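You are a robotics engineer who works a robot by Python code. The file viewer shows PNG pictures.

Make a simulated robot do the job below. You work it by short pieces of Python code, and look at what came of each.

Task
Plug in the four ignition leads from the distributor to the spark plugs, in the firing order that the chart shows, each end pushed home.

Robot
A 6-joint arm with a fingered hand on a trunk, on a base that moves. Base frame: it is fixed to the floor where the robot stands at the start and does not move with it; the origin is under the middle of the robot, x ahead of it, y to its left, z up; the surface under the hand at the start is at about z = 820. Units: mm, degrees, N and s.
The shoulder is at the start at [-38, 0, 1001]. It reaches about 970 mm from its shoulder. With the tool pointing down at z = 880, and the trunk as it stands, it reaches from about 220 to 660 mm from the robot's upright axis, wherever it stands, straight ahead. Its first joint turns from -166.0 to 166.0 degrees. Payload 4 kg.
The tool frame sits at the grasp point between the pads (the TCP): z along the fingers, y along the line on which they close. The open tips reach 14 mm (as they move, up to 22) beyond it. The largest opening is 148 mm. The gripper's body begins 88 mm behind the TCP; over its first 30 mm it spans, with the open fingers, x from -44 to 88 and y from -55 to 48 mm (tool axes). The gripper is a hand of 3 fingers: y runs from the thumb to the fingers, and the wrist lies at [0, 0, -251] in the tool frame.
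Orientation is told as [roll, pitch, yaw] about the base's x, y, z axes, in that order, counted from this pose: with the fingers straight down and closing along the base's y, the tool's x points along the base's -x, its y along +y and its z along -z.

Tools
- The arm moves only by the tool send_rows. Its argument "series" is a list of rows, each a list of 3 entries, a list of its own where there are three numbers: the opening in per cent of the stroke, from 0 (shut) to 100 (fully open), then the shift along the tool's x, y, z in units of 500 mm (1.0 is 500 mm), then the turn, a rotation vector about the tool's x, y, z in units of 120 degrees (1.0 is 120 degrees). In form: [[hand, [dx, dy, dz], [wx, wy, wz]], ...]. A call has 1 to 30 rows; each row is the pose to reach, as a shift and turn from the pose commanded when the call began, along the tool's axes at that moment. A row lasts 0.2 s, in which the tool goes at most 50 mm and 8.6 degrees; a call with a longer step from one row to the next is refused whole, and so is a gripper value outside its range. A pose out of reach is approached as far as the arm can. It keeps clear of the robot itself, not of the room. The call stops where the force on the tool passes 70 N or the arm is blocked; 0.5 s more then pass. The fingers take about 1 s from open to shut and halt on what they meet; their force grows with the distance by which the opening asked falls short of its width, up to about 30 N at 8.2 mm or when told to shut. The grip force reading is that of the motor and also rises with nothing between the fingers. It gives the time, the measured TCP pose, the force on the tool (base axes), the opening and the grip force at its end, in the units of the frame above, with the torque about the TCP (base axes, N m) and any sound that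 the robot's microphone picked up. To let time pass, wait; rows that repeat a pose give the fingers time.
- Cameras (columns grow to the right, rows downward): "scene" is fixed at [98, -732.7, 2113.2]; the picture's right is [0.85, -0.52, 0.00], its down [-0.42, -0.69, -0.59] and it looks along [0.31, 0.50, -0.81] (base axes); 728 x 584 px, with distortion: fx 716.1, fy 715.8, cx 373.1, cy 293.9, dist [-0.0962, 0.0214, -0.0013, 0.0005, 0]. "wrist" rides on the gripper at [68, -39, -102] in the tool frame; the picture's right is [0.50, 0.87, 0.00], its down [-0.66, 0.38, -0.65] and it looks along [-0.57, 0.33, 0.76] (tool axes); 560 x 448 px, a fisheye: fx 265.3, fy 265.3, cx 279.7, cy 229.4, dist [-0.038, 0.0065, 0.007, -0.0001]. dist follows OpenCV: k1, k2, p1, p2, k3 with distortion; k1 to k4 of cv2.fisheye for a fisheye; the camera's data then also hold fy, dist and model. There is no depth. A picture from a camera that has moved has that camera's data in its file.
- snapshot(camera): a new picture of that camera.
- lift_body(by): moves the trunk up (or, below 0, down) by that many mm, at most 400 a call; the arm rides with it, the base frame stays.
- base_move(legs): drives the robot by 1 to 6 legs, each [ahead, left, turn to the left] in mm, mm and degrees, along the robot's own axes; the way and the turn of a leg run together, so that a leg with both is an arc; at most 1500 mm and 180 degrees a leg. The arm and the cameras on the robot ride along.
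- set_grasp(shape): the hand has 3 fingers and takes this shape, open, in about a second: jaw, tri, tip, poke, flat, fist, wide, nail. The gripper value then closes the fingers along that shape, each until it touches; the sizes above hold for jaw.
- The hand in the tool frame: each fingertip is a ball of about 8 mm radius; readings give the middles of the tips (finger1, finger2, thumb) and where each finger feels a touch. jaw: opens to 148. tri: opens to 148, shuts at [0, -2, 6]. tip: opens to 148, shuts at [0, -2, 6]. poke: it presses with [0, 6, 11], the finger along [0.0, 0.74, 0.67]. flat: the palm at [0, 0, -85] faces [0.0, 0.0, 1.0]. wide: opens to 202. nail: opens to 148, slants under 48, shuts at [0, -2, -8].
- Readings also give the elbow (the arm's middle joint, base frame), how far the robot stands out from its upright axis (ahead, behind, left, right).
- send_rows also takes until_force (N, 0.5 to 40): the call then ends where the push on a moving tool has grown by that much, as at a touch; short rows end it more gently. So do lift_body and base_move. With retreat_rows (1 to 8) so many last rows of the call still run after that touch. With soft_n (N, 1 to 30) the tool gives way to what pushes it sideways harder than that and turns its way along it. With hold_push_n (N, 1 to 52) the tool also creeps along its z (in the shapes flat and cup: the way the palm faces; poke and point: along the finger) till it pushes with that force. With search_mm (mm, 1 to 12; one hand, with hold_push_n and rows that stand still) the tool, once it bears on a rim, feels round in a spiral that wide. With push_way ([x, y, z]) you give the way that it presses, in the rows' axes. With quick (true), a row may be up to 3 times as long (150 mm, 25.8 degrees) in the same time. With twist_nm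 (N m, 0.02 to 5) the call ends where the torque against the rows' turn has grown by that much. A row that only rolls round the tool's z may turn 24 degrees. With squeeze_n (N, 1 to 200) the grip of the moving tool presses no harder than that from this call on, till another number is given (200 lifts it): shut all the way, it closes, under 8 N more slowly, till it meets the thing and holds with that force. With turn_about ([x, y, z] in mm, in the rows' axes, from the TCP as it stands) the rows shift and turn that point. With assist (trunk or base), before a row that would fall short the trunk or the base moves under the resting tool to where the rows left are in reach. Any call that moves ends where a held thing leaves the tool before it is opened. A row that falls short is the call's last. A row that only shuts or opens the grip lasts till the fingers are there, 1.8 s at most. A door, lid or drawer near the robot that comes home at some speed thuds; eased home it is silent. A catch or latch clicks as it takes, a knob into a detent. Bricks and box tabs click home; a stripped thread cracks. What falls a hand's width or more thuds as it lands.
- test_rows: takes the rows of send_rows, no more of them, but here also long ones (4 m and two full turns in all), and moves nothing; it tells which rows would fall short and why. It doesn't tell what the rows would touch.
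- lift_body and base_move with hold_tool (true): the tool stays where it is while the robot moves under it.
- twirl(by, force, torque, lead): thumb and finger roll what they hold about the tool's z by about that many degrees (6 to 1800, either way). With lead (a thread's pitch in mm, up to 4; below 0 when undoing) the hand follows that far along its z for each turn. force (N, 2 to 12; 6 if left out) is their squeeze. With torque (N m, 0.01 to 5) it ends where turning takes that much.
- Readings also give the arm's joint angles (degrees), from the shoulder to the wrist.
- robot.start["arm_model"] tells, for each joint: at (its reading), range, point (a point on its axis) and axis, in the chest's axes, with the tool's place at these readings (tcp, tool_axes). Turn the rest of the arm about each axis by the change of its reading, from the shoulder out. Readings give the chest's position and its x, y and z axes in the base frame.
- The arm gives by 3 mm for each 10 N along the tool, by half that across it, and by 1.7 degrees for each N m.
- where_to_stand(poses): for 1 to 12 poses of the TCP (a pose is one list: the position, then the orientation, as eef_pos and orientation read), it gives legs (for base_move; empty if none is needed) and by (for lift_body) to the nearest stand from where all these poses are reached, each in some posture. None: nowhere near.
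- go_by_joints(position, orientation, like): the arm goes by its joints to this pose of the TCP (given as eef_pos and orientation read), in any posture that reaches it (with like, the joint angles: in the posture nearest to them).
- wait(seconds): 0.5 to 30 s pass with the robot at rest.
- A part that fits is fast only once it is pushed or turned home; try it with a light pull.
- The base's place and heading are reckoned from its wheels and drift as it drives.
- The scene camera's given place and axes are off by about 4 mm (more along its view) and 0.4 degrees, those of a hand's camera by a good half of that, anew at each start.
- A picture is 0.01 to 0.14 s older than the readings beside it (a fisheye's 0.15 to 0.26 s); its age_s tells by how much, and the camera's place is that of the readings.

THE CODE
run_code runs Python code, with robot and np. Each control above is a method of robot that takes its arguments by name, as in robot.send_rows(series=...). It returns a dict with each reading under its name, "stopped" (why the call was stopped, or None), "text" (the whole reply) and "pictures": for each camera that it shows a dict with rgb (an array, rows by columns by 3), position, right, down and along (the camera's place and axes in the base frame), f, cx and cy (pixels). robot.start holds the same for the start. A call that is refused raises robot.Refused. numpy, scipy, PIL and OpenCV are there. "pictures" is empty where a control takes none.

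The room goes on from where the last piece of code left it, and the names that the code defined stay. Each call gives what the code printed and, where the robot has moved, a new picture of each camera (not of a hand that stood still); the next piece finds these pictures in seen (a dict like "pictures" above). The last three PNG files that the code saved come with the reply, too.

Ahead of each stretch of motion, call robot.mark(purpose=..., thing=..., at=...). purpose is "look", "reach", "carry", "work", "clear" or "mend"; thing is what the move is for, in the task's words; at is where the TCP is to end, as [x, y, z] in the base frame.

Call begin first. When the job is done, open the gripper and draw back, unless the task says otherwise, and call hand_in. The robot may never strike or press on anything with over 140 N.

Request:
begin()

```text
The code runs in /workdir/runs/start0.
time_s: 0.0
eef_pos: [391.0, -205.1, 1152.6]
orientation: [-0.1, 0.0, 0.0]
ft_force: [-0.1, -0.3, -0.5]
wrist_torque: [-0.03, 0.03, 0.0]
gripper_width: 147.7
gripper_force: 0.0
shape: jaw
fingertips: [[71.3, 41.2, 6.4], [-71.5, 41.2, 5.8], [0.2, -81.8, 6.2]]
joint angles: [30.9, 4.6, 0.0, 73.4, 5.8, 92.2, -120.2]
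elbow: [90.8, -35.7, 1351.9]
trunk travel left (down, up): [-150.0, 167.0]
robot x, y, heading: [2.8, -4.6, 0.3]
stands out: [474.0, 316.0, 349.0, 296.0]
chest position: [-67.5, 0.2, 1005.9]
chest axes: [[0.9806, 0.0, -0.196], [0.0, 1.0, 0.0], [0.196, 0.0, 0.9806]]
at 0 s; pictures: scene, wrist
```

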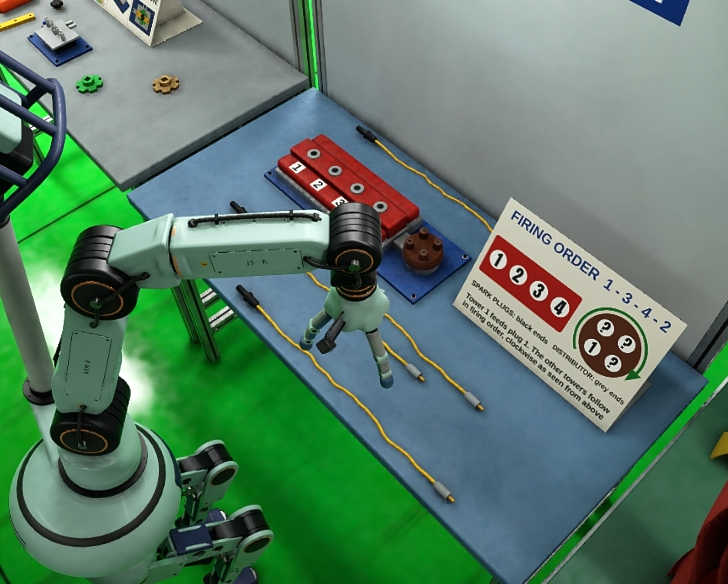

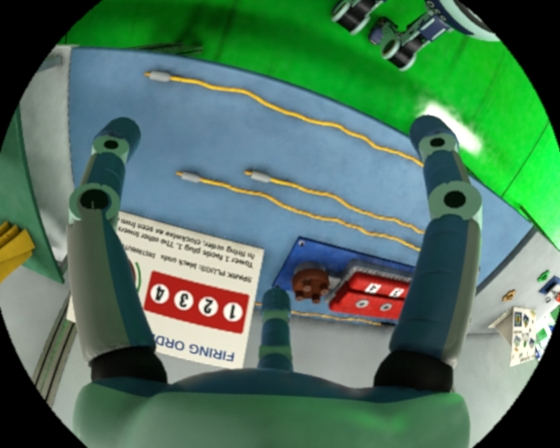

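```python
import cv2, pprint
from PIL import Image
s=robot.start
print({k:v for k,v in s.items() if k not in('pictures',)})
for k,p in s['pictures'].items():
    print(k,{a:b for a,b in p.items() if a!='rgb'})
def big(p,box,sc,name):
    im=Image.fromarray(p['rgb']).crop(box)
    im=im.resize((int(im.width*sc),int(im.height*sc)),Image.BICUBIC); im.save(name)
P=s['pictures']
big(P['scene'],(440,180,700,440),4,'a.png')
big(P['scene'],(220,100,500,330),4,'b.png')
big(P['wrist'],(100,150,480,380),3,'c.png')
```

```text
{'stopped': None, 'text': 'time_s: 0.0\neef_pos: [391.0, -205.1, 1152.6]\norientation: [-0.1, 0.0, 0.0]\nft_force: [-0.1, -0.3, -0.5]\nwrist_torque: [-0.03, 0.03, 0.0]\ngripper_width: 147.7\ngripper_force: 0.0\nshape: jaw\nfingertips: [[71.3, 41.2, 6.4], [-71.5, 41.2, 5.8], [0.2, -81.8, 6.2]]\njoint angles: [30.9, 4.6, 0.0, 73.4, 5.8, 92.2, -120.2]\nelbow: [90.8, -35.7, 1351.9]\ntrunk travel left (down, up): [-150.0, 167.0]\nrobot x, y, heading: [2.8, -4.6, 0.3]\nstands out: [474.0, 316.0, 349.0, 296.0]\nchest position: [-67.5, 0.2, 1005.9]\nchest axes: [[0.9806, 0.0, -0.196], [0.0, 1.0, 0.0], [0.196, 0.0, 0.9806]]', 'time_s': 0.0, 'eef_pos': [391.0, -205.1, 1152.6], 'orientation': [-0.1, 0.0, 0.0], 'ft_force': [-0.1, -0.3, -0.5], 'wrist_torque': [-0.03, 0.03, 0.0], 'gripper_width': 147.7, 'gripper_force': 0.0, 'shape': 'jaw', 'fingertips': [[71.3, 41.2, 6.4], [-71.5, 41.2, 5.8], [0.2, -81.8, 6.2]], 'joint angles': [30.9, 4.6, 0.0, 73.4, 5.8, 92.2, -120.2], 'elbow': [90.8, -35.7, 1351.9], 'trunk travel left (down, up)': [-150.0, 167.0], 'robot x, y, heading': [2.8, -4.6, 0.3], 'stands out': [474.0, 316.0, 349.0, 296.0], 'chest position': [-67.5, 0.2, 1005.9], 'chest axes': [[0.9806, 0.0, -0.196], [0.0, 1.0, 0.0], [0.196, 0.0, 0.9806]], 'arm_model': {'at': [30.94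, 4.62, 0.0, 73.43, 5.78, 92.21, -120.22], 'range': [[-164.0, 164.0], [-84.0, 118.0], [0.0, 0.0], [2.0, 147.0], [-164.0, 164.0], [-115.0, 115.0], [-172.0, 172.0]], 'point': [[30.0, 0.0, -167.5], [30.0, 0.0, 0.0], [37.8, -4.7, 112.0], [88.3, -35.0, 370.1], [174.4, -86.6, 430.2], [371.6, -204.8, 478.9], [385.3, -204.8, 410.3]], 'axis': [[0.0, 0.0, -1.0], [0.5142, 0.8577, 0.0], [0.0, 0.0, 0.0], [0.5142, 0.8577, 0.0], [0.8391, -0.503, 0.2071], [0.4936, 0.8641, 0.0986], [0.1961, -0.0001, -0.9806]], 'slides': [False, False, False, False, False, False, False], 'tcp': [420.7, -204.8, 233.1], 'tool_axes': [[-0.9806, 0.0, -0.1961], [0.0001, 1.0, -0.0001], [0.1961, -0.0001, -0.9806]]}}
scene {'position': array([  98. , -732.7, 2113.2]), 'right': array([ 0.8517, -0.524 ,  0.    ]), 'down': array([-0.4238, -0.689 , -0.5879]), 'along': array([ 0.308 ,  0.5007, -0.8089]), 'f': 716.1, 'cx': 373.1, 'cy': 293.9, 'fy': 715.8, 'dist': array([-0.0962,  0.0214, -0.0013,  0.0005,  0.    ]), 'model': 'radial', 'age_s': 0.022}
wrist {'position': array([ 323.3, -243.1, 1256.1]), 'right': array([-5.00e-01,  8.66e-01,  8.00e-04]), 'down': array([0.6557, 0.378 , 0.6537]), 'along': array([ 0.5659,  0.3273, -0.7568]), 'f': 265.3, 'cx': 279.7, 'cy': 229.4, 'fy': 265.3, 'dist': array([-0.038 ,  0.0065,  0.007 , -0.0001]), 'model': 'fisheye', 'age_s': 0.197}
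at 0 s; pictures: a.png, b.png, c.png
```

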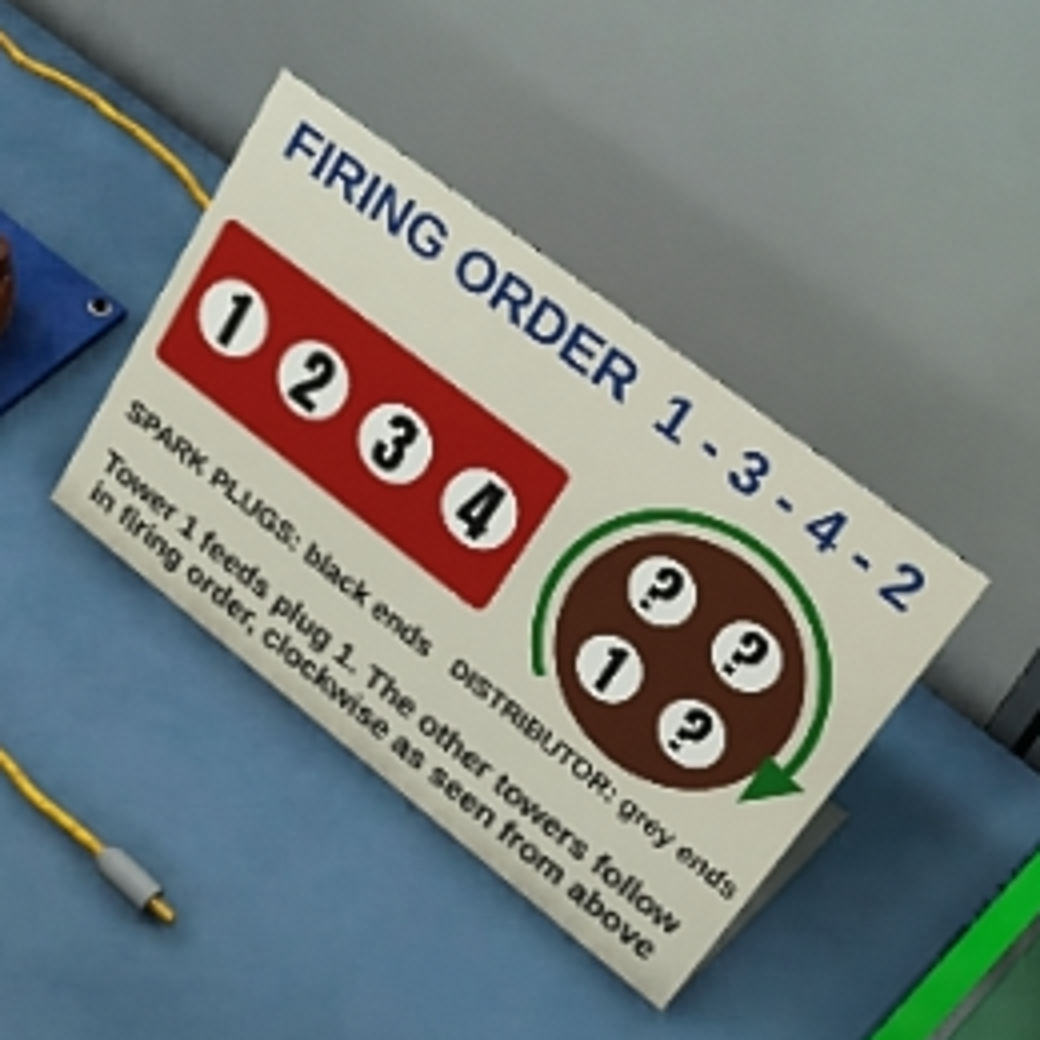

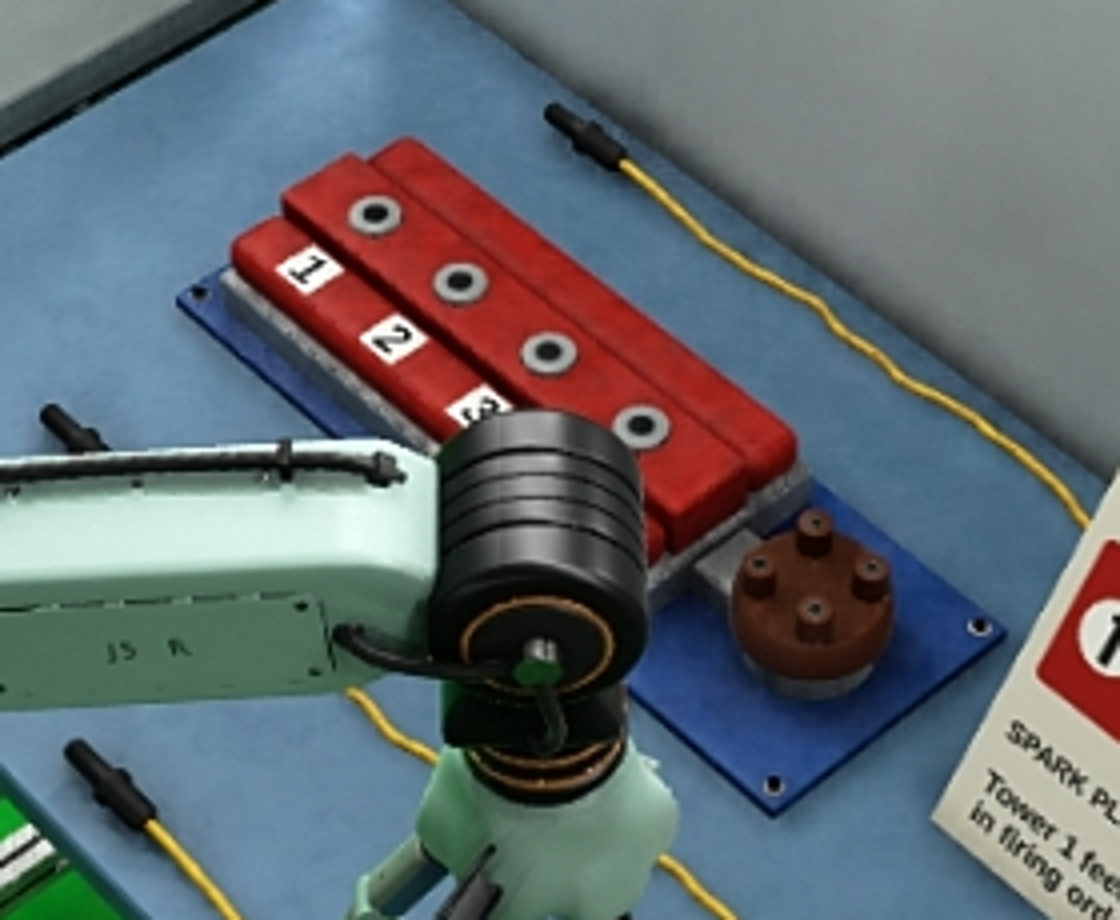

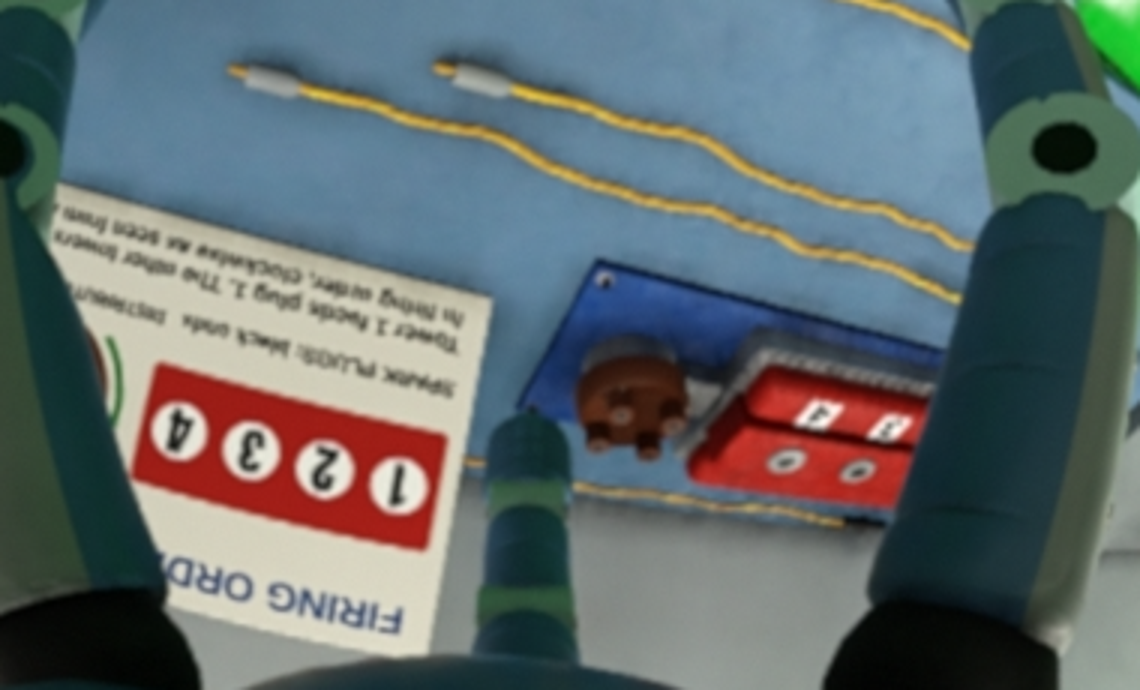

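```python
from scipy.spatial.transform import Rotation as Rot
def ray(p,uv):
    K=np.array([[p['f'],0,p['cx']],[0,p.get('fy',p['f']),p['cy']],[0,0,1.]])
    u=np.array(uv,float).reshape(-1,1,2)
    if p['model']=='fisheye':
        x=(u[0,0,0]-p['cx'])/p['f']; y=(u[0,0,1]-p['cy'])/p['fy']
        rd=np.hypot(x,y); th=rd; k=p['dist']
        for i in range(30):
            th=th-(th*(1+k[0]*th**2+k[1]*th**4+k[2]*th**6+k[3]*th**8)-rd)/(1+3*k[0]*th**2+5*k[1]*th**4+7*k[2]*th**6+9*k[3]*th**8)
        v=np.array([np.sin(th)*x/rd,np.sin(th)*y/rd,np.cos(th)])
    else:
        n=cv2.undistortPoints(u,K,np.array(p['dist'],float))[0,0]; v=np.array([n[0],n[1],1])
    d=v[0]*np.array(p['right'])+v[1]*np.array(p['down'])+v[2]*np.array(p['along'])
    return np.array(p['position'],float),d/np.linalg.norm(d)
def onz(p,uv,z):
    o,d=ray(p,uv); return o+d*(z-o[2])/d[2]
def proj(p,X):
    X=np.array(X,float)-np.array(p['position']); v=np.array([X@p['right'],X@p['down'],X@p['along']])
    if p['model']=='fisheye':
        r=np.hypot(v[0],v[1]); th=np.arctan2(r,v[2]); k=p['dist']
        rd=th*(1+k[0]*th**2+k[1]*th**4+k[2]*th**6+k[3]*th**8)
        return np.array([p['cx']+p['f']*rd*v[0]/r,p['cy']+p['fy']*rd*v[1]/r])
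    K=np.array([[p['f'],0,p['cx']],[0,p['fy'],p['cy']],[0,0,1.]])
    return cv2.projectPoints(v.reshape(1,3),np.zeros(3),np.zeros(3),K,np.array(p['dist'],float))[0][0,0]
def tri(*obs):
    A=np.zeros((3,3));b=np.zeros(3);R=[ray(p,uv) for p,uv in obs]
    for o,d in R:
        M=np.eye(3)-np.outer(d,d);A+=M;b+=M@o
    X=np.linalg.solve(A,b)
    return X,[round(float(np.linalg.norm(np.cross(X-o,d))),1) for o,d in R]
np.set_printoptions(precision=1,suppress=True,linewidth=150)
S0,W0=P['scene'],P['wrist']
def sb(x,y): return (220+(x+.5)/4-.5,100+(y+.5)/4-.5)
def wc(x,y): return (100+(x+.5)/3-.5,150+(y+.5)/3-.5)
print('plug4',tri((S0,sb(640,425)),(W0,wc(786,461))))
print('plug3',tri((S0,sb(549,352)),(W0,wc(858,470))))
print('platehole',tri((S0,sb(773,785)),(W0,wc(604,280))))
print('tower nr',tri((S0,sb(814,609)),(W0,wc(622,414))))
print('tower nl',tri((S0,sb(758,566)),(W0,wc(674,424))))
print('tower fl',tri((S0,sb(816,523)),(W0,wc(650,453))))
print('tower fr',tri((S0,sb(872,567)),(W0,wc(597,444))))
print('tipA',tri((S0,(452,500)),(W0,(146,74))))
print('tipB',tri((S0,(482,409)),(W0,wc(230,70))))
print('tipC',tri((S0,(423,380)),(W0,wc(435,67))))
for n,uv in dict(tblNL=(127,195),tblFL=(313,88),tblFR=(709,381),blkA=sb(72,745),blkAr=sb(148,815),blkC=sb(48,410),blkD=sb(552,110),blkDr=sb(622,160),chartL=(453,304),chartR=(606,432),plateNL=sb(177,300),plateNR=sb(773,815),plateFR=sb(1006,635)).items():
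    print(n,onz(S0,uv,825))
big(S0,(360,330,520,520),6,'a.png')
big(S0,(215,270,315,350),10,'b.png')
big(S0,(380,200,480,300),10,'c.png')
```

```text
plug4 (array([708.5, 228.3, 892.7]), [1.5, 1.5])
plug3 (array([693.5, 309.3, 891.2]), [0.2, 0.2])
platehole (array([662.3,  12.5, 819.8]), [3.7, 3.7])
tower nr (array([715.9,  58.8, 894. ]), [2.5, 2.5])
tower nl (array([706.7, 101.4, 894.5]), [1.8, 1.8])
tower fl (array([754.1, 113.3, 890.4]), [2.0, 2.0])
tower fr (array([760.5,  66. , 893.6]), [3.5, 3.5])
tipA (array([ 457.6, -418.6,  839.8]), [3.4, 3.4])
tipB (array([ 615.8, -298.8,  838. ]), [3.8, 3.8])
tipC (array([ 553.5, -182.6,  837.5]), [3.6, 3.6])
tblNL [223.2 649.2 825. ]
tblFL [821.8 769.8 825. ]
tblFR [1066.9 -494.1  825. ]
blkA [340.5 243.4 825. ]
blkAr [355.8 177.4 825. ]
blkC [437.8 485.8 825. ]
blkD [843.8 559.3 825. ]
blkDr [857.7 492.3 825. ]
chartL [724.  -51.1 825. ]
chartR [ 803.2 -463.7  825. ]
plateNL [548.3 529.7 825. ]
plateNR [649.6  -3.2 825. ]
plateFR [834.6  32.4 825. ]
at 0 s; pictures: a.png, b.png, c.png
```

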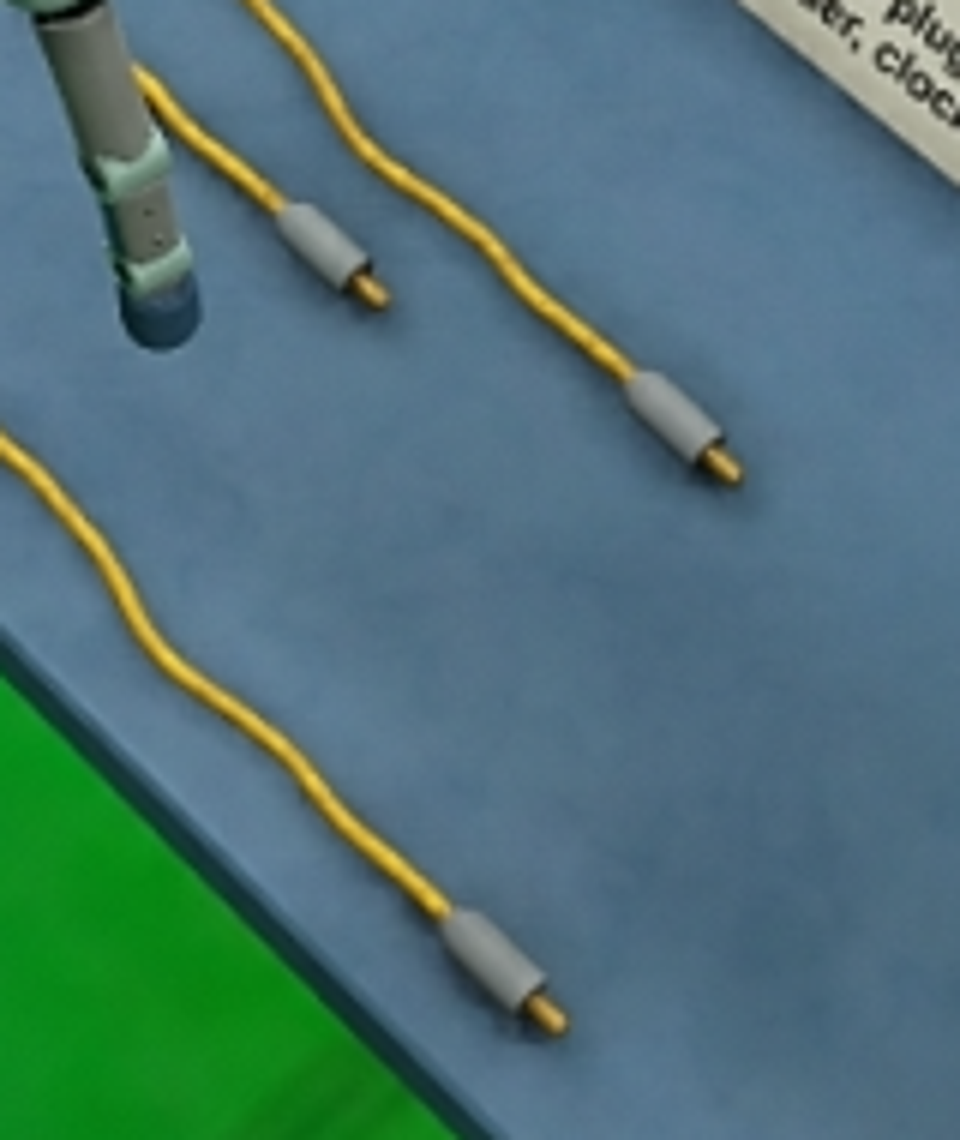

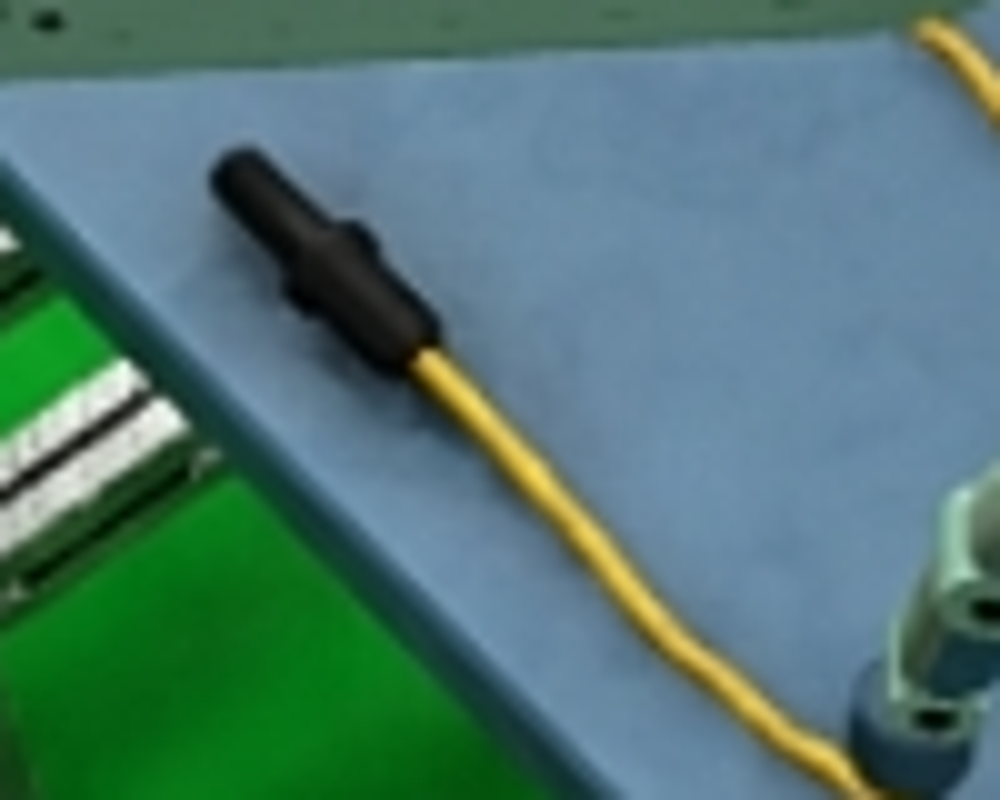

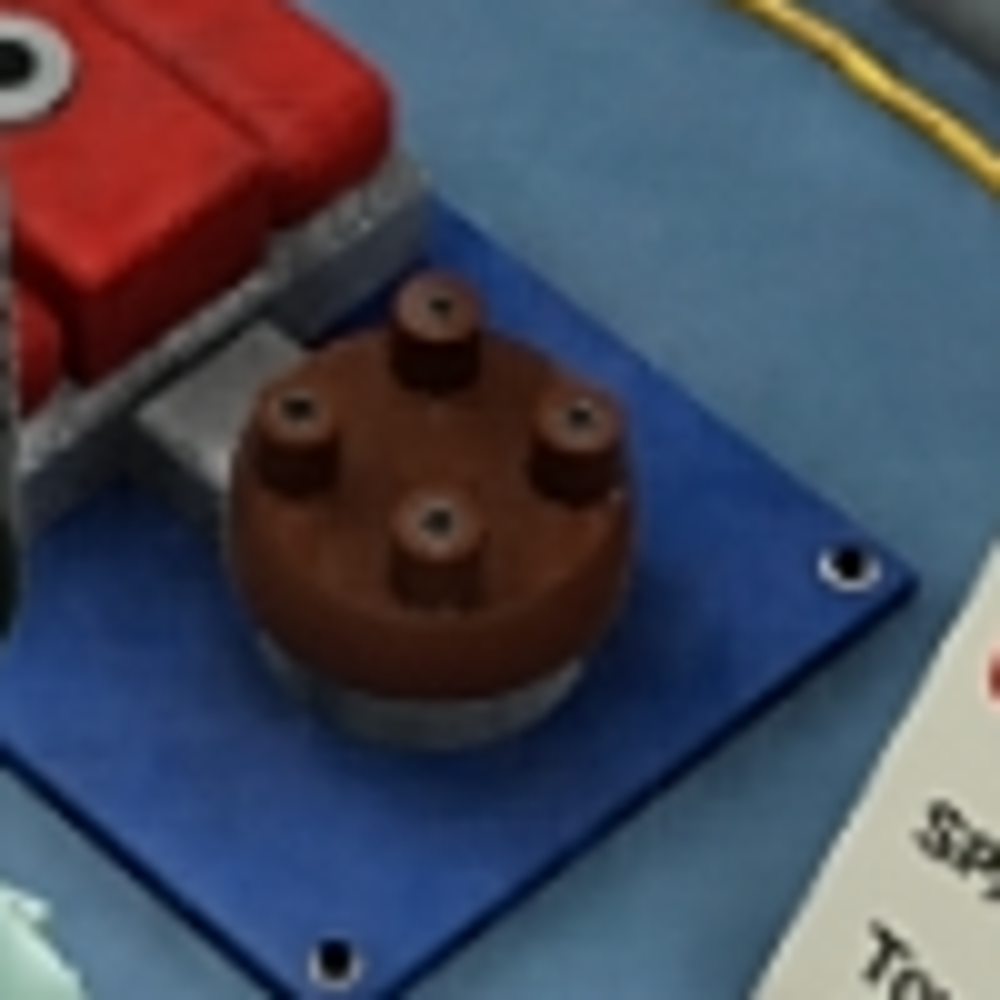

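```python
def projN(p,X):
    X=np.array(X,float).reshape(-1,3)-np.array(p['position']); v=np.stack([X@p['right'],X@p['down'],X@p['along']],1)
    k=p['dist']
    if p['model']=='fisheye':
        r=np.hypot(v[:,0],v[:,1])+1e-9; th=np.arctan2(r,v[:,2])
        rd=th*(1+k[0]*th**2+k[1]*th**4+k[2]*th**6+k[3]*th**8)
        return np.stack([p['cx']+p['f']*rd*v[:,0]/r,p['cy']+p['fy']*rd*v[:,1]/r],1)
    x=v[:,0]/v[:,2];y=v[:,1]/v[:,2];r2=x*x+y*y;c=1+k[0]*r2+k[1]*r2**2+k[4]*r2**3
    return np.stack([p['cx']+p['f']*(x*c+2*k[2]*x*y+k[3]*(r2+2*x*x)),p['cy']+p['fy']*(y*c+k[2]*(r2+2*y*y)+2*k[3]*x*y)],1)
def top(p,z,x0,x1,y0,y1,sc,name=None,grid=100):
    # picture: up = +x, left = +y
    H=int((x1-x0)*sc);W=int((y1-y0)*sc)
    xs=x1-(np.arange(H))/sc; ys=y1-(np.arange(W))/sc
    X,Y=np.meshgrid(xs,ys,indexing='ij')
    uv=projN(p,np.stack([X.ravel(),Y.ravel(),np.full(X.size,z)],1)).reshape(H,W,2).astype(np.float32)
    im=cv2.remap(np.ascontiguousarray(p['rgb']),uv[...,0],uv[...,1],cv2.INTER_CUBIC)
    if grid:
        o=im.copy()
        for x in np.arange(np.ceil(x0/grid)*grid,x1,grid):
            r=int(round((x1-x)*sc));cv2.line(o,(0,r),(W,r),(255,255,255),1);cv2.putText(im,str(int(x)),(2,r-2),0,0.45,(255,255,0),1);cv2.putText(o,str(int(x)),(2,r-2),0,0.45,(255,255,0),1)
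        for y in np.arange(np.ceil(y0/grid)*grid,y1,grid):
            c=int(round((y1-y)*sc));cv2.line(o,(c,0),(c,H),(255,255,255),1);cv2.putText(im,str(int(y)),(c+2,12),0,0.45,(255,255,0),1);cv2.putText(o,str(int(y)),(c+2,12),0,0.45,(255,255,0),1)
        im=cv2.addWeighted(im,0.75,o,0.25,0)
    if name: Image.fromarray(im).save(name)
    return im
top(S0,825,100,1200,-700,850,0.8,'a.png')
top(W0,825,100,1200,-700,850,0.8,'b.png')
big(S0,(0,330,330,584),3.5,'c.png')
R0=np.diag([-1.,1,-1])
def R_of(o): return Rot.from_euler('xyz',o,degrees=True).as_matrix()@R0
def o_of(R): return Rot.from_matrix(R@R0.T).as_euler('xyz',degrees=True)
up=np.array([0,0,1.])
def unit(v): v=np.array(v,float); return v/np.linalg.norm(v)
def Rpick(a,al):
    a=unit(a);al=np.radians(al)
    z=a*np.cos(al)-up*np.sin(al); y=-(a*np.sin(al)+up*np.cos(al)); return np.stack([np.cross(y,z),y,z],1)
for nm,pos,R in [('Dblk tilt',[853,505,835],Rpick([-.19,.98,0],35)),('Dblk vert',[853,505,835],R_of([0,0,0])),('Ablk',[352,195,835],Rpick([-.19,.98,0],35)),('Agrey',[440,-390,835],Rpick([.19,-.98,0],35)),('Bgrey',[600,-270,835],Rpick([.19,-.98,0],35))]:
    try:
        r=robot.where_to_stand(poses=[list(map(float,pos))+list(map(float,o_of(R)))]); print(nm,o_of(R),r['text'])
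    except Exception as e: print(nm,e)
```

```text
Dblk tilt [ -55.    0. -169.] legs: [[375.0, 75.0, 0.0], [0.0, 0.0, 15.0]]
by: -100.0
Dblk vert [0. 0. 0.] legs: [[375.0, 300.0, 0.0], [0.0, 0.0, 30.0]]
by: -100.0
Ablk [ -55.    0. -169.] legs: []
by: 0.0
Agrey [-55.   0.  11.] legs: []
by: 0.0
Bgrey [-55.   0.  11.] legs: [[75.0, 0.0, 0.0]]
by: 0.0
at 0 s; pictures: scene, wrist, a.png, b.png, c.png
```

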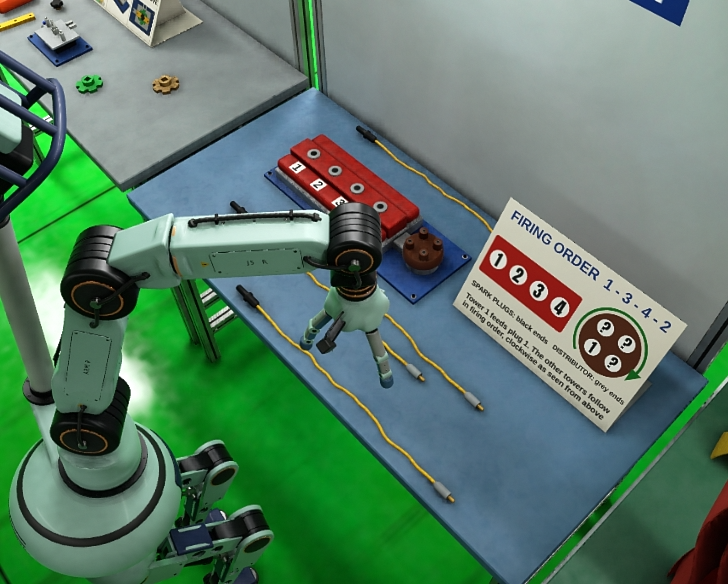

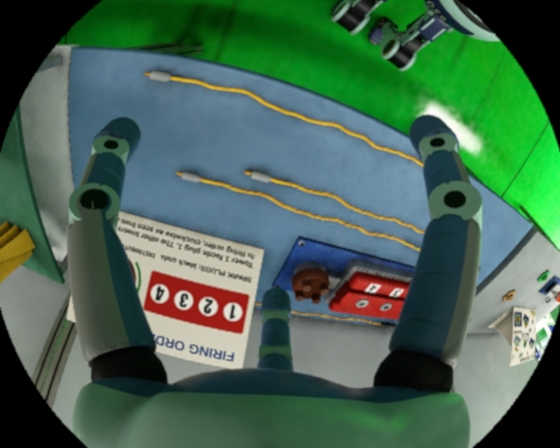

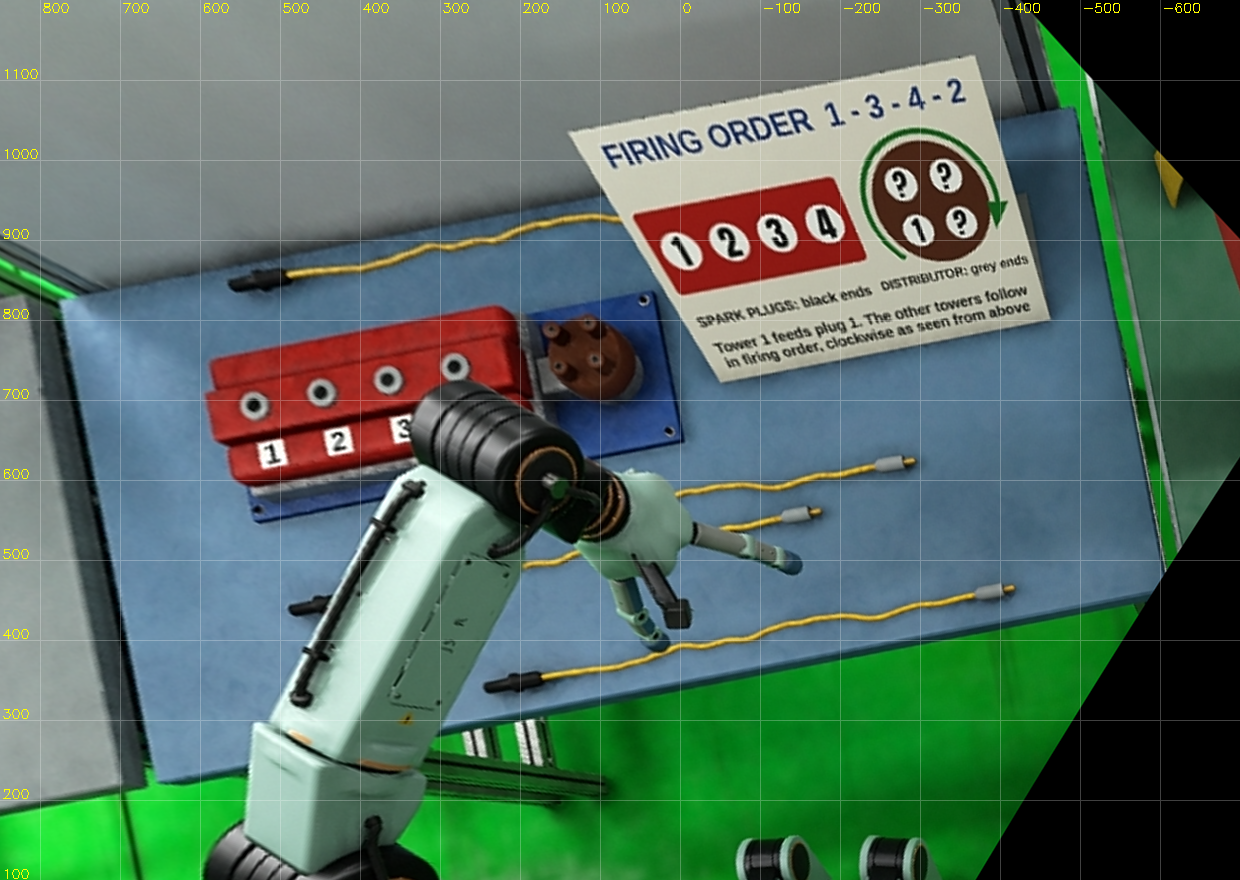

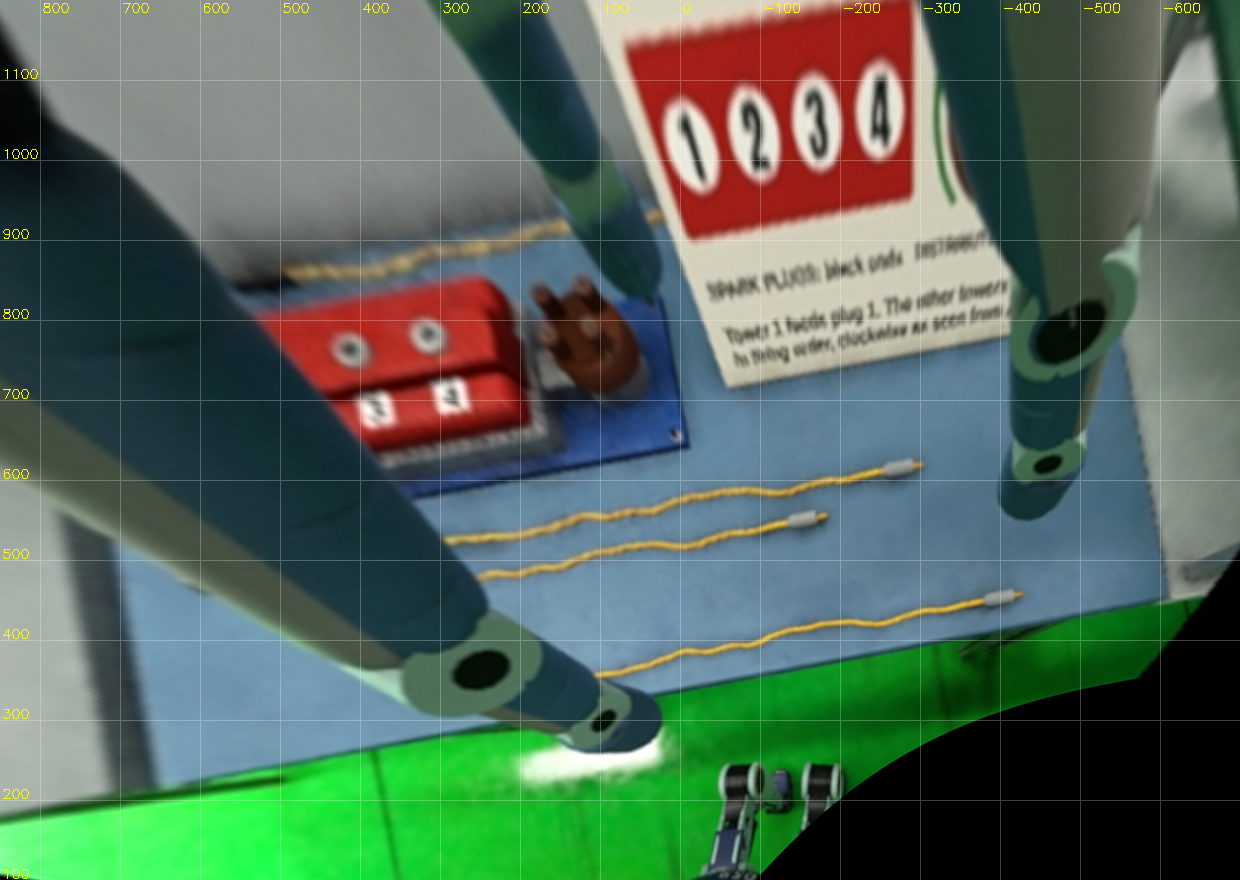

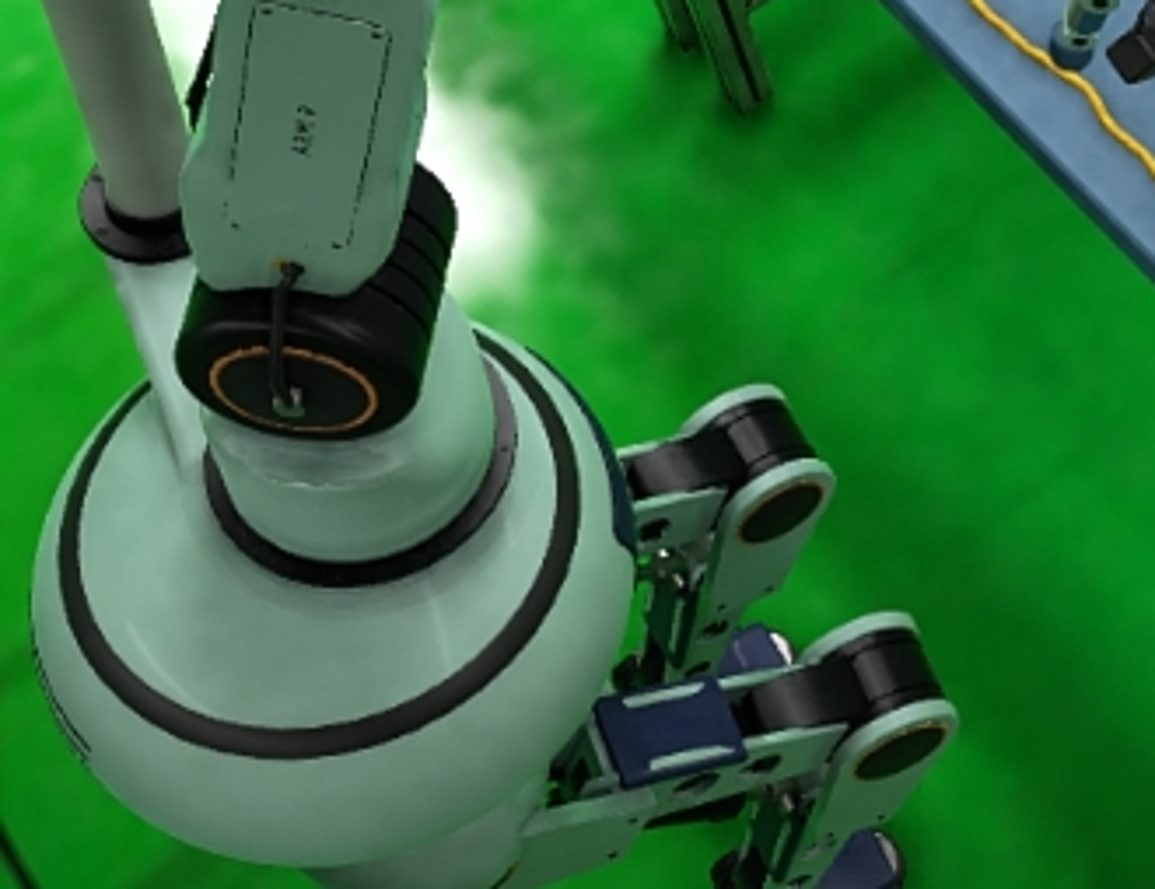

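```python
big(W0,(0,260,160,448),6,'a.png')
big(S0,(600,230,728,420),6,'b.png')
big(S0,(270,0,420,170),7,'c.png')
for n,uv in dict(leg1=(214,360),leg2=(195,345),kneeL=(220,460),kneeR=(252,530)).items(): print(n,onz(S0,uv,0),onz(S0,uv,400))
print(tri((S0,(217,458)),(W0,(398,53))),tri((S0,(250,522)),(W0,(352,14))))
```

```text
leg1 [289.3 622.4   0. ] [253.1 365.9 400. ]
leg2 [257.3 713.    0. ] [227.2 439.4 400. ]
kneeL [152.7 276.7   0. ] [142.4  85.7 400. ]
kneeR [139.9  23.6   0. ] [ 132.  -119.5  400. ]
(array([137.5,  60.1, 465.1]), [2.9, 2.9]) (array([ 133.4, -127.2,  481. ]), [2.4, 2.4])
at 0 s; pictures: a.png, b.png, c.png
```

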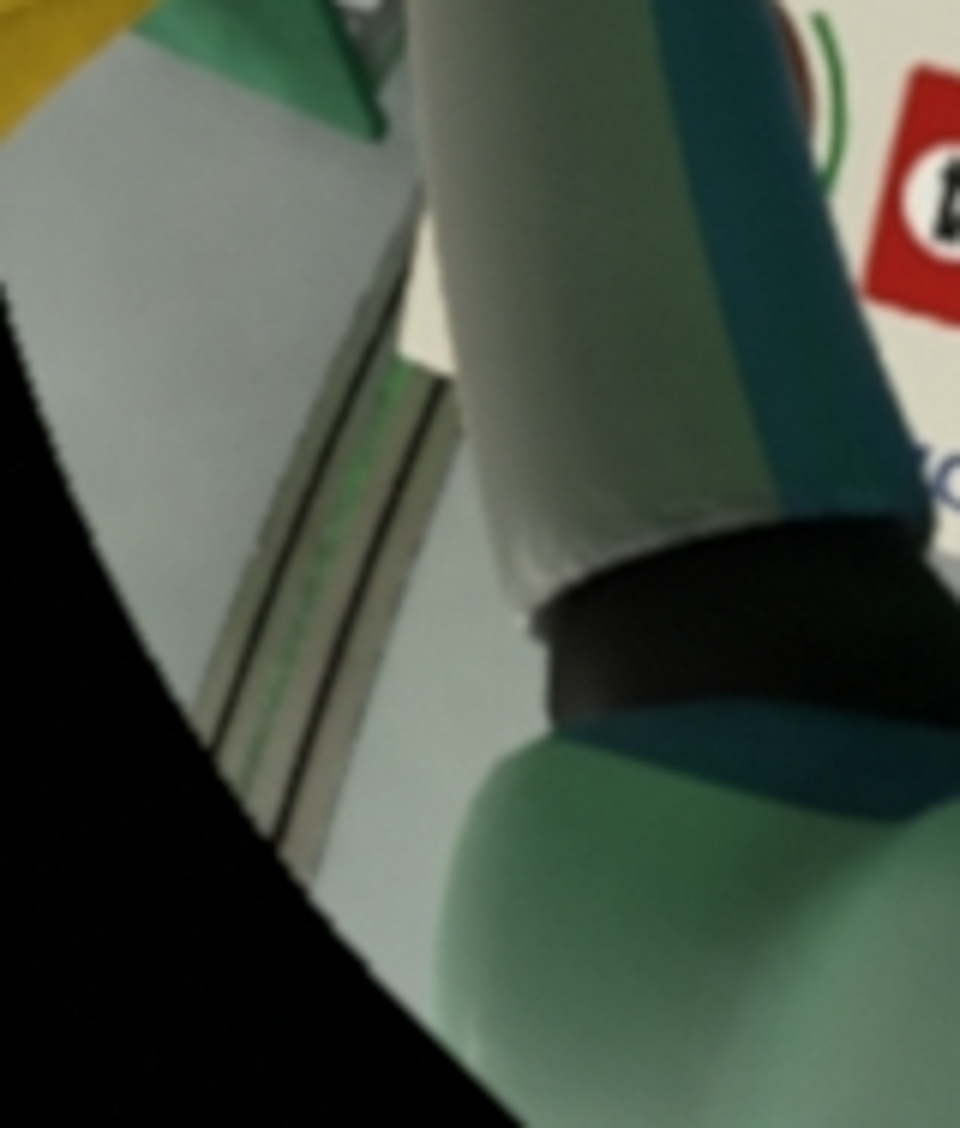

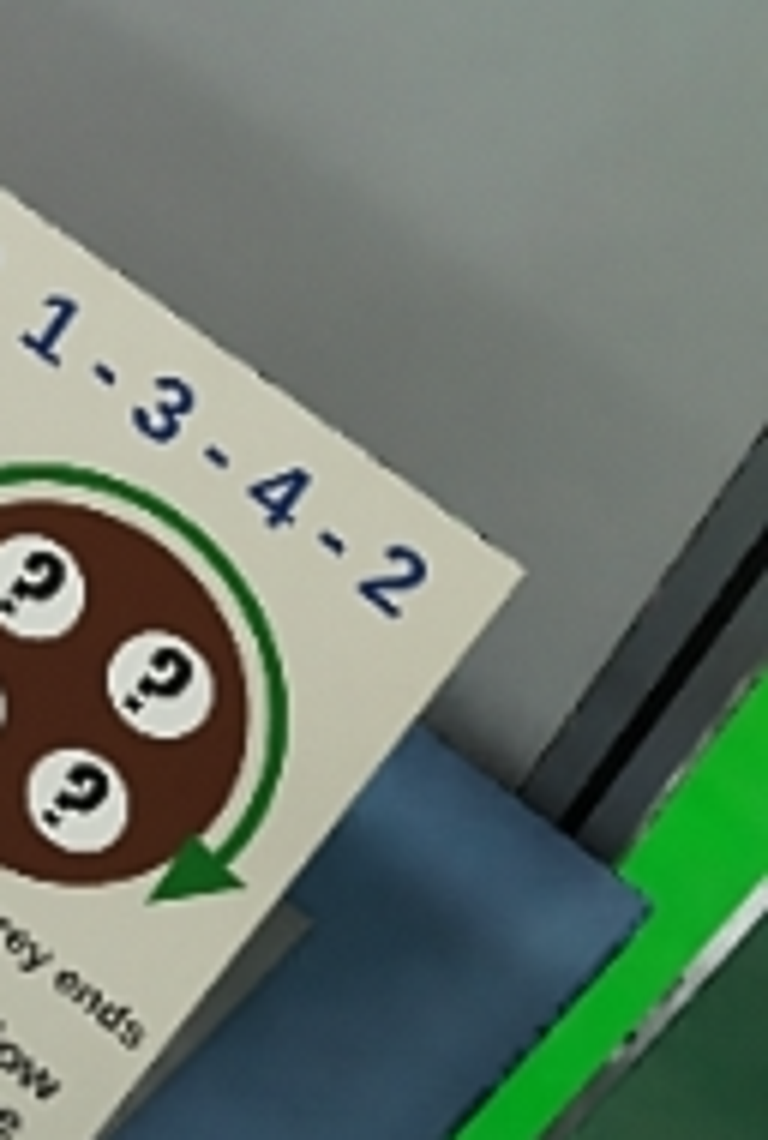

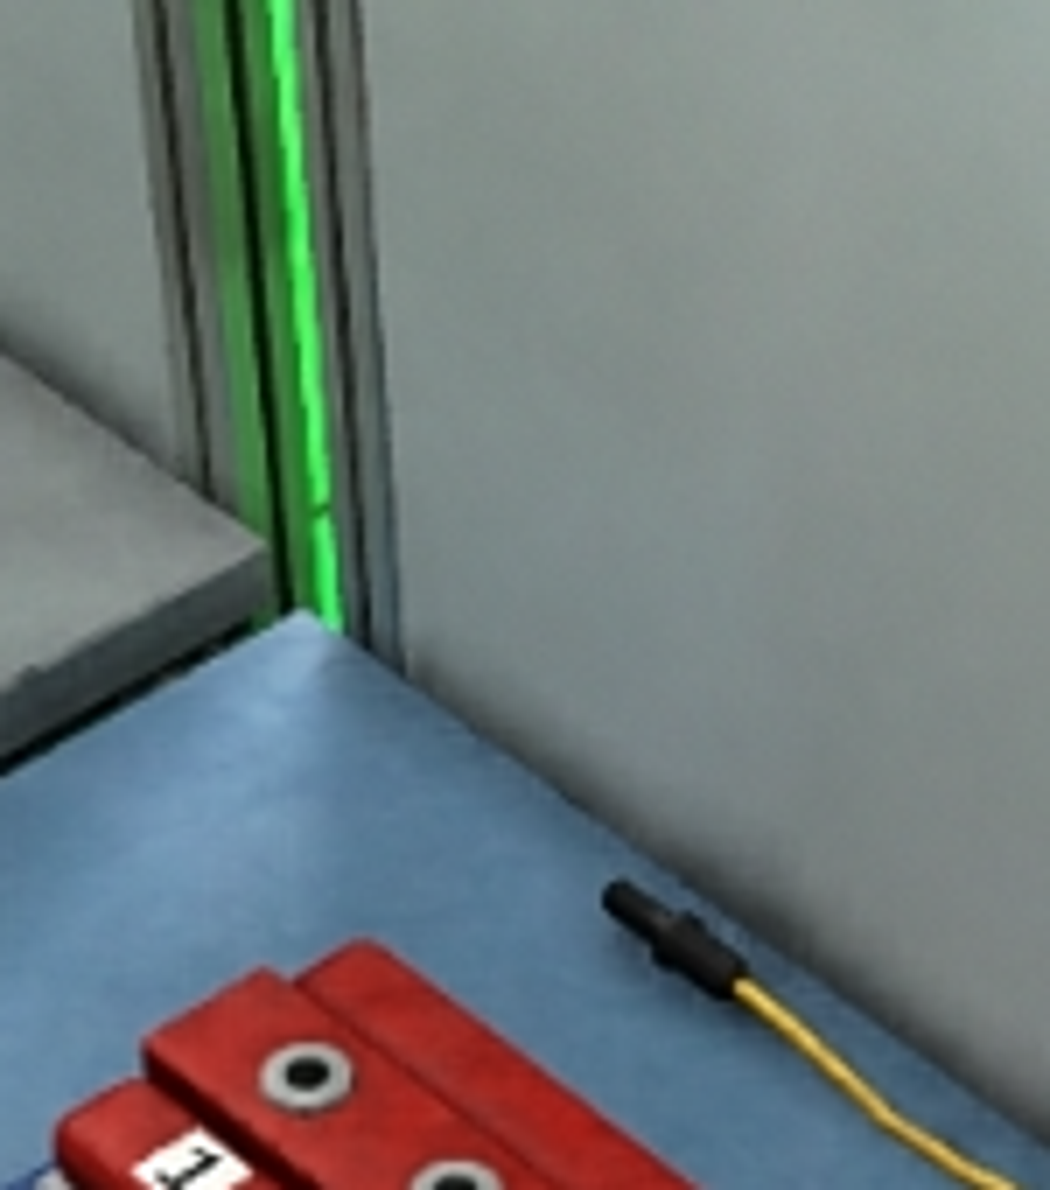

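```python
TH=np.radians(11.0);V=np.array([np.cos(TH),np.sin(TH),0]);U=np.array([np.sin(TH),-np.cos(TH),0])
def uv_(X): X=np.array(X,float); return np.array([X@U,X@V,X[2]])
def B(u,v,z): return u*U+v*V+z*up
def cp(x0,y0,sc): return lambda x,y:(x0+(x+.5)/sc-.5,y0+(y+.5)/sc-.5)
wa=cp(0,260,6);s2=cp(600,230,6)
def vert(a,b):
    (o1,d1),(o2,d2)=ray(*a),ray(*b)
    t=np.linalg.solve(np.stack([d1[:2],-d2[:2]],1),(o2-o1)[:2]); return uv_(o1+d1*t[0])
for w in [(440,382),(275,840)]:
  for s_ in [(570,830),(765,535)]: print('slot',vert((S0,s2(*s_)),(W0,wa(*w))))
for w in [(465,430),(312,890)]:
  for s_ in [(520,790),(765,428)]: print('panel edge',vert((S0,s2(*s_)),(W0,wa(*w))))
X,e=tri((S0,s2(526,571)),(W0,wa(398,352)));print('chart top right',uv_(X),e)
for z in (820,830):
  print(z,[uv_(onz(S0,q,z)) for q in [(313,88),(709,381),(127,195),s2(314,920),(453,304),(606,432)]])
s3=cp(270,0,7)
print('D tip',uv_(onz(S0,s3(612,888),830)),'D rear',uv_(onz(S0,s3(738,986),830)))
for nm,q in dict(p1=sb(374,214),p2=sb(460,282),p3=sb(549,352),p4=sb(640,425),nl=sb(758,566),fl=sb(816,523),fr=sb(872,567),nr=sb(814,609)).items(): print(nm,onz(S0,q,892),uv_(onz(S0,q,892)))
```

```text
slot [651.2 939.8 848. ]
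slot [ 648.1  933.7 1032.4]
slot [651.2 939.6 848.2]
slot [ 648.1  933.6 1032.5]
panel edge [630.  940.7 847.8]
panel edge [ 629.5  939.8 1064.7]
panel edge [629.8 942.6 845.4]
panel edge [ 629.3  941.7 1062.7]
chart top right [ 611.3  827.7 1072.7] [4.2, 4.2]
820 [array([-604.1,  957.4,  820. ]), array([688.4, 956.9, 820. ]), array([-599.8,  344.4,  820. ]), array([606.8, 863.7, 820. ]), array([186.1, 703.9, 820. ]), array([607.9, 702.9, 820. ])]
830 [array([-593.7,  949.7,  830. ]), array([688.8, 949.2, 830. ]), array([-589.5,  341.4,  830. ]), array([607.8, 856.7, 830. ]), array([190.4, 698.1, 830. ]), array([608.9, 697.1, 830. ])]
D tip [-386.9  931.9  830. ] D rear [-313.4  929.7  830. ]
p1 [662.1 467.2 892. ] [-332.3  739.   892. ]
p2 [677.6 387.3 892. ] [-250.9  739.1  892. ]
p3 [693.3 308.4 892. ] [-170.4  739.4  892. ]
p4 [708.  230.2 892. ] [-90.9 739.  892. ]
nl [707.6 105.  892. ] [ 31.9 714.6 892. ]
fl [752.9 114.4 892. ] [ 31.4 760.9 892. ]
fr [761.3  71.2 892. ] [ 75.4 760.9 892. ]
nr [716.9  63.  892. ] [ 75.  715.7 892. ]
at 0 s; pictures: none, as the robot has not moved
```

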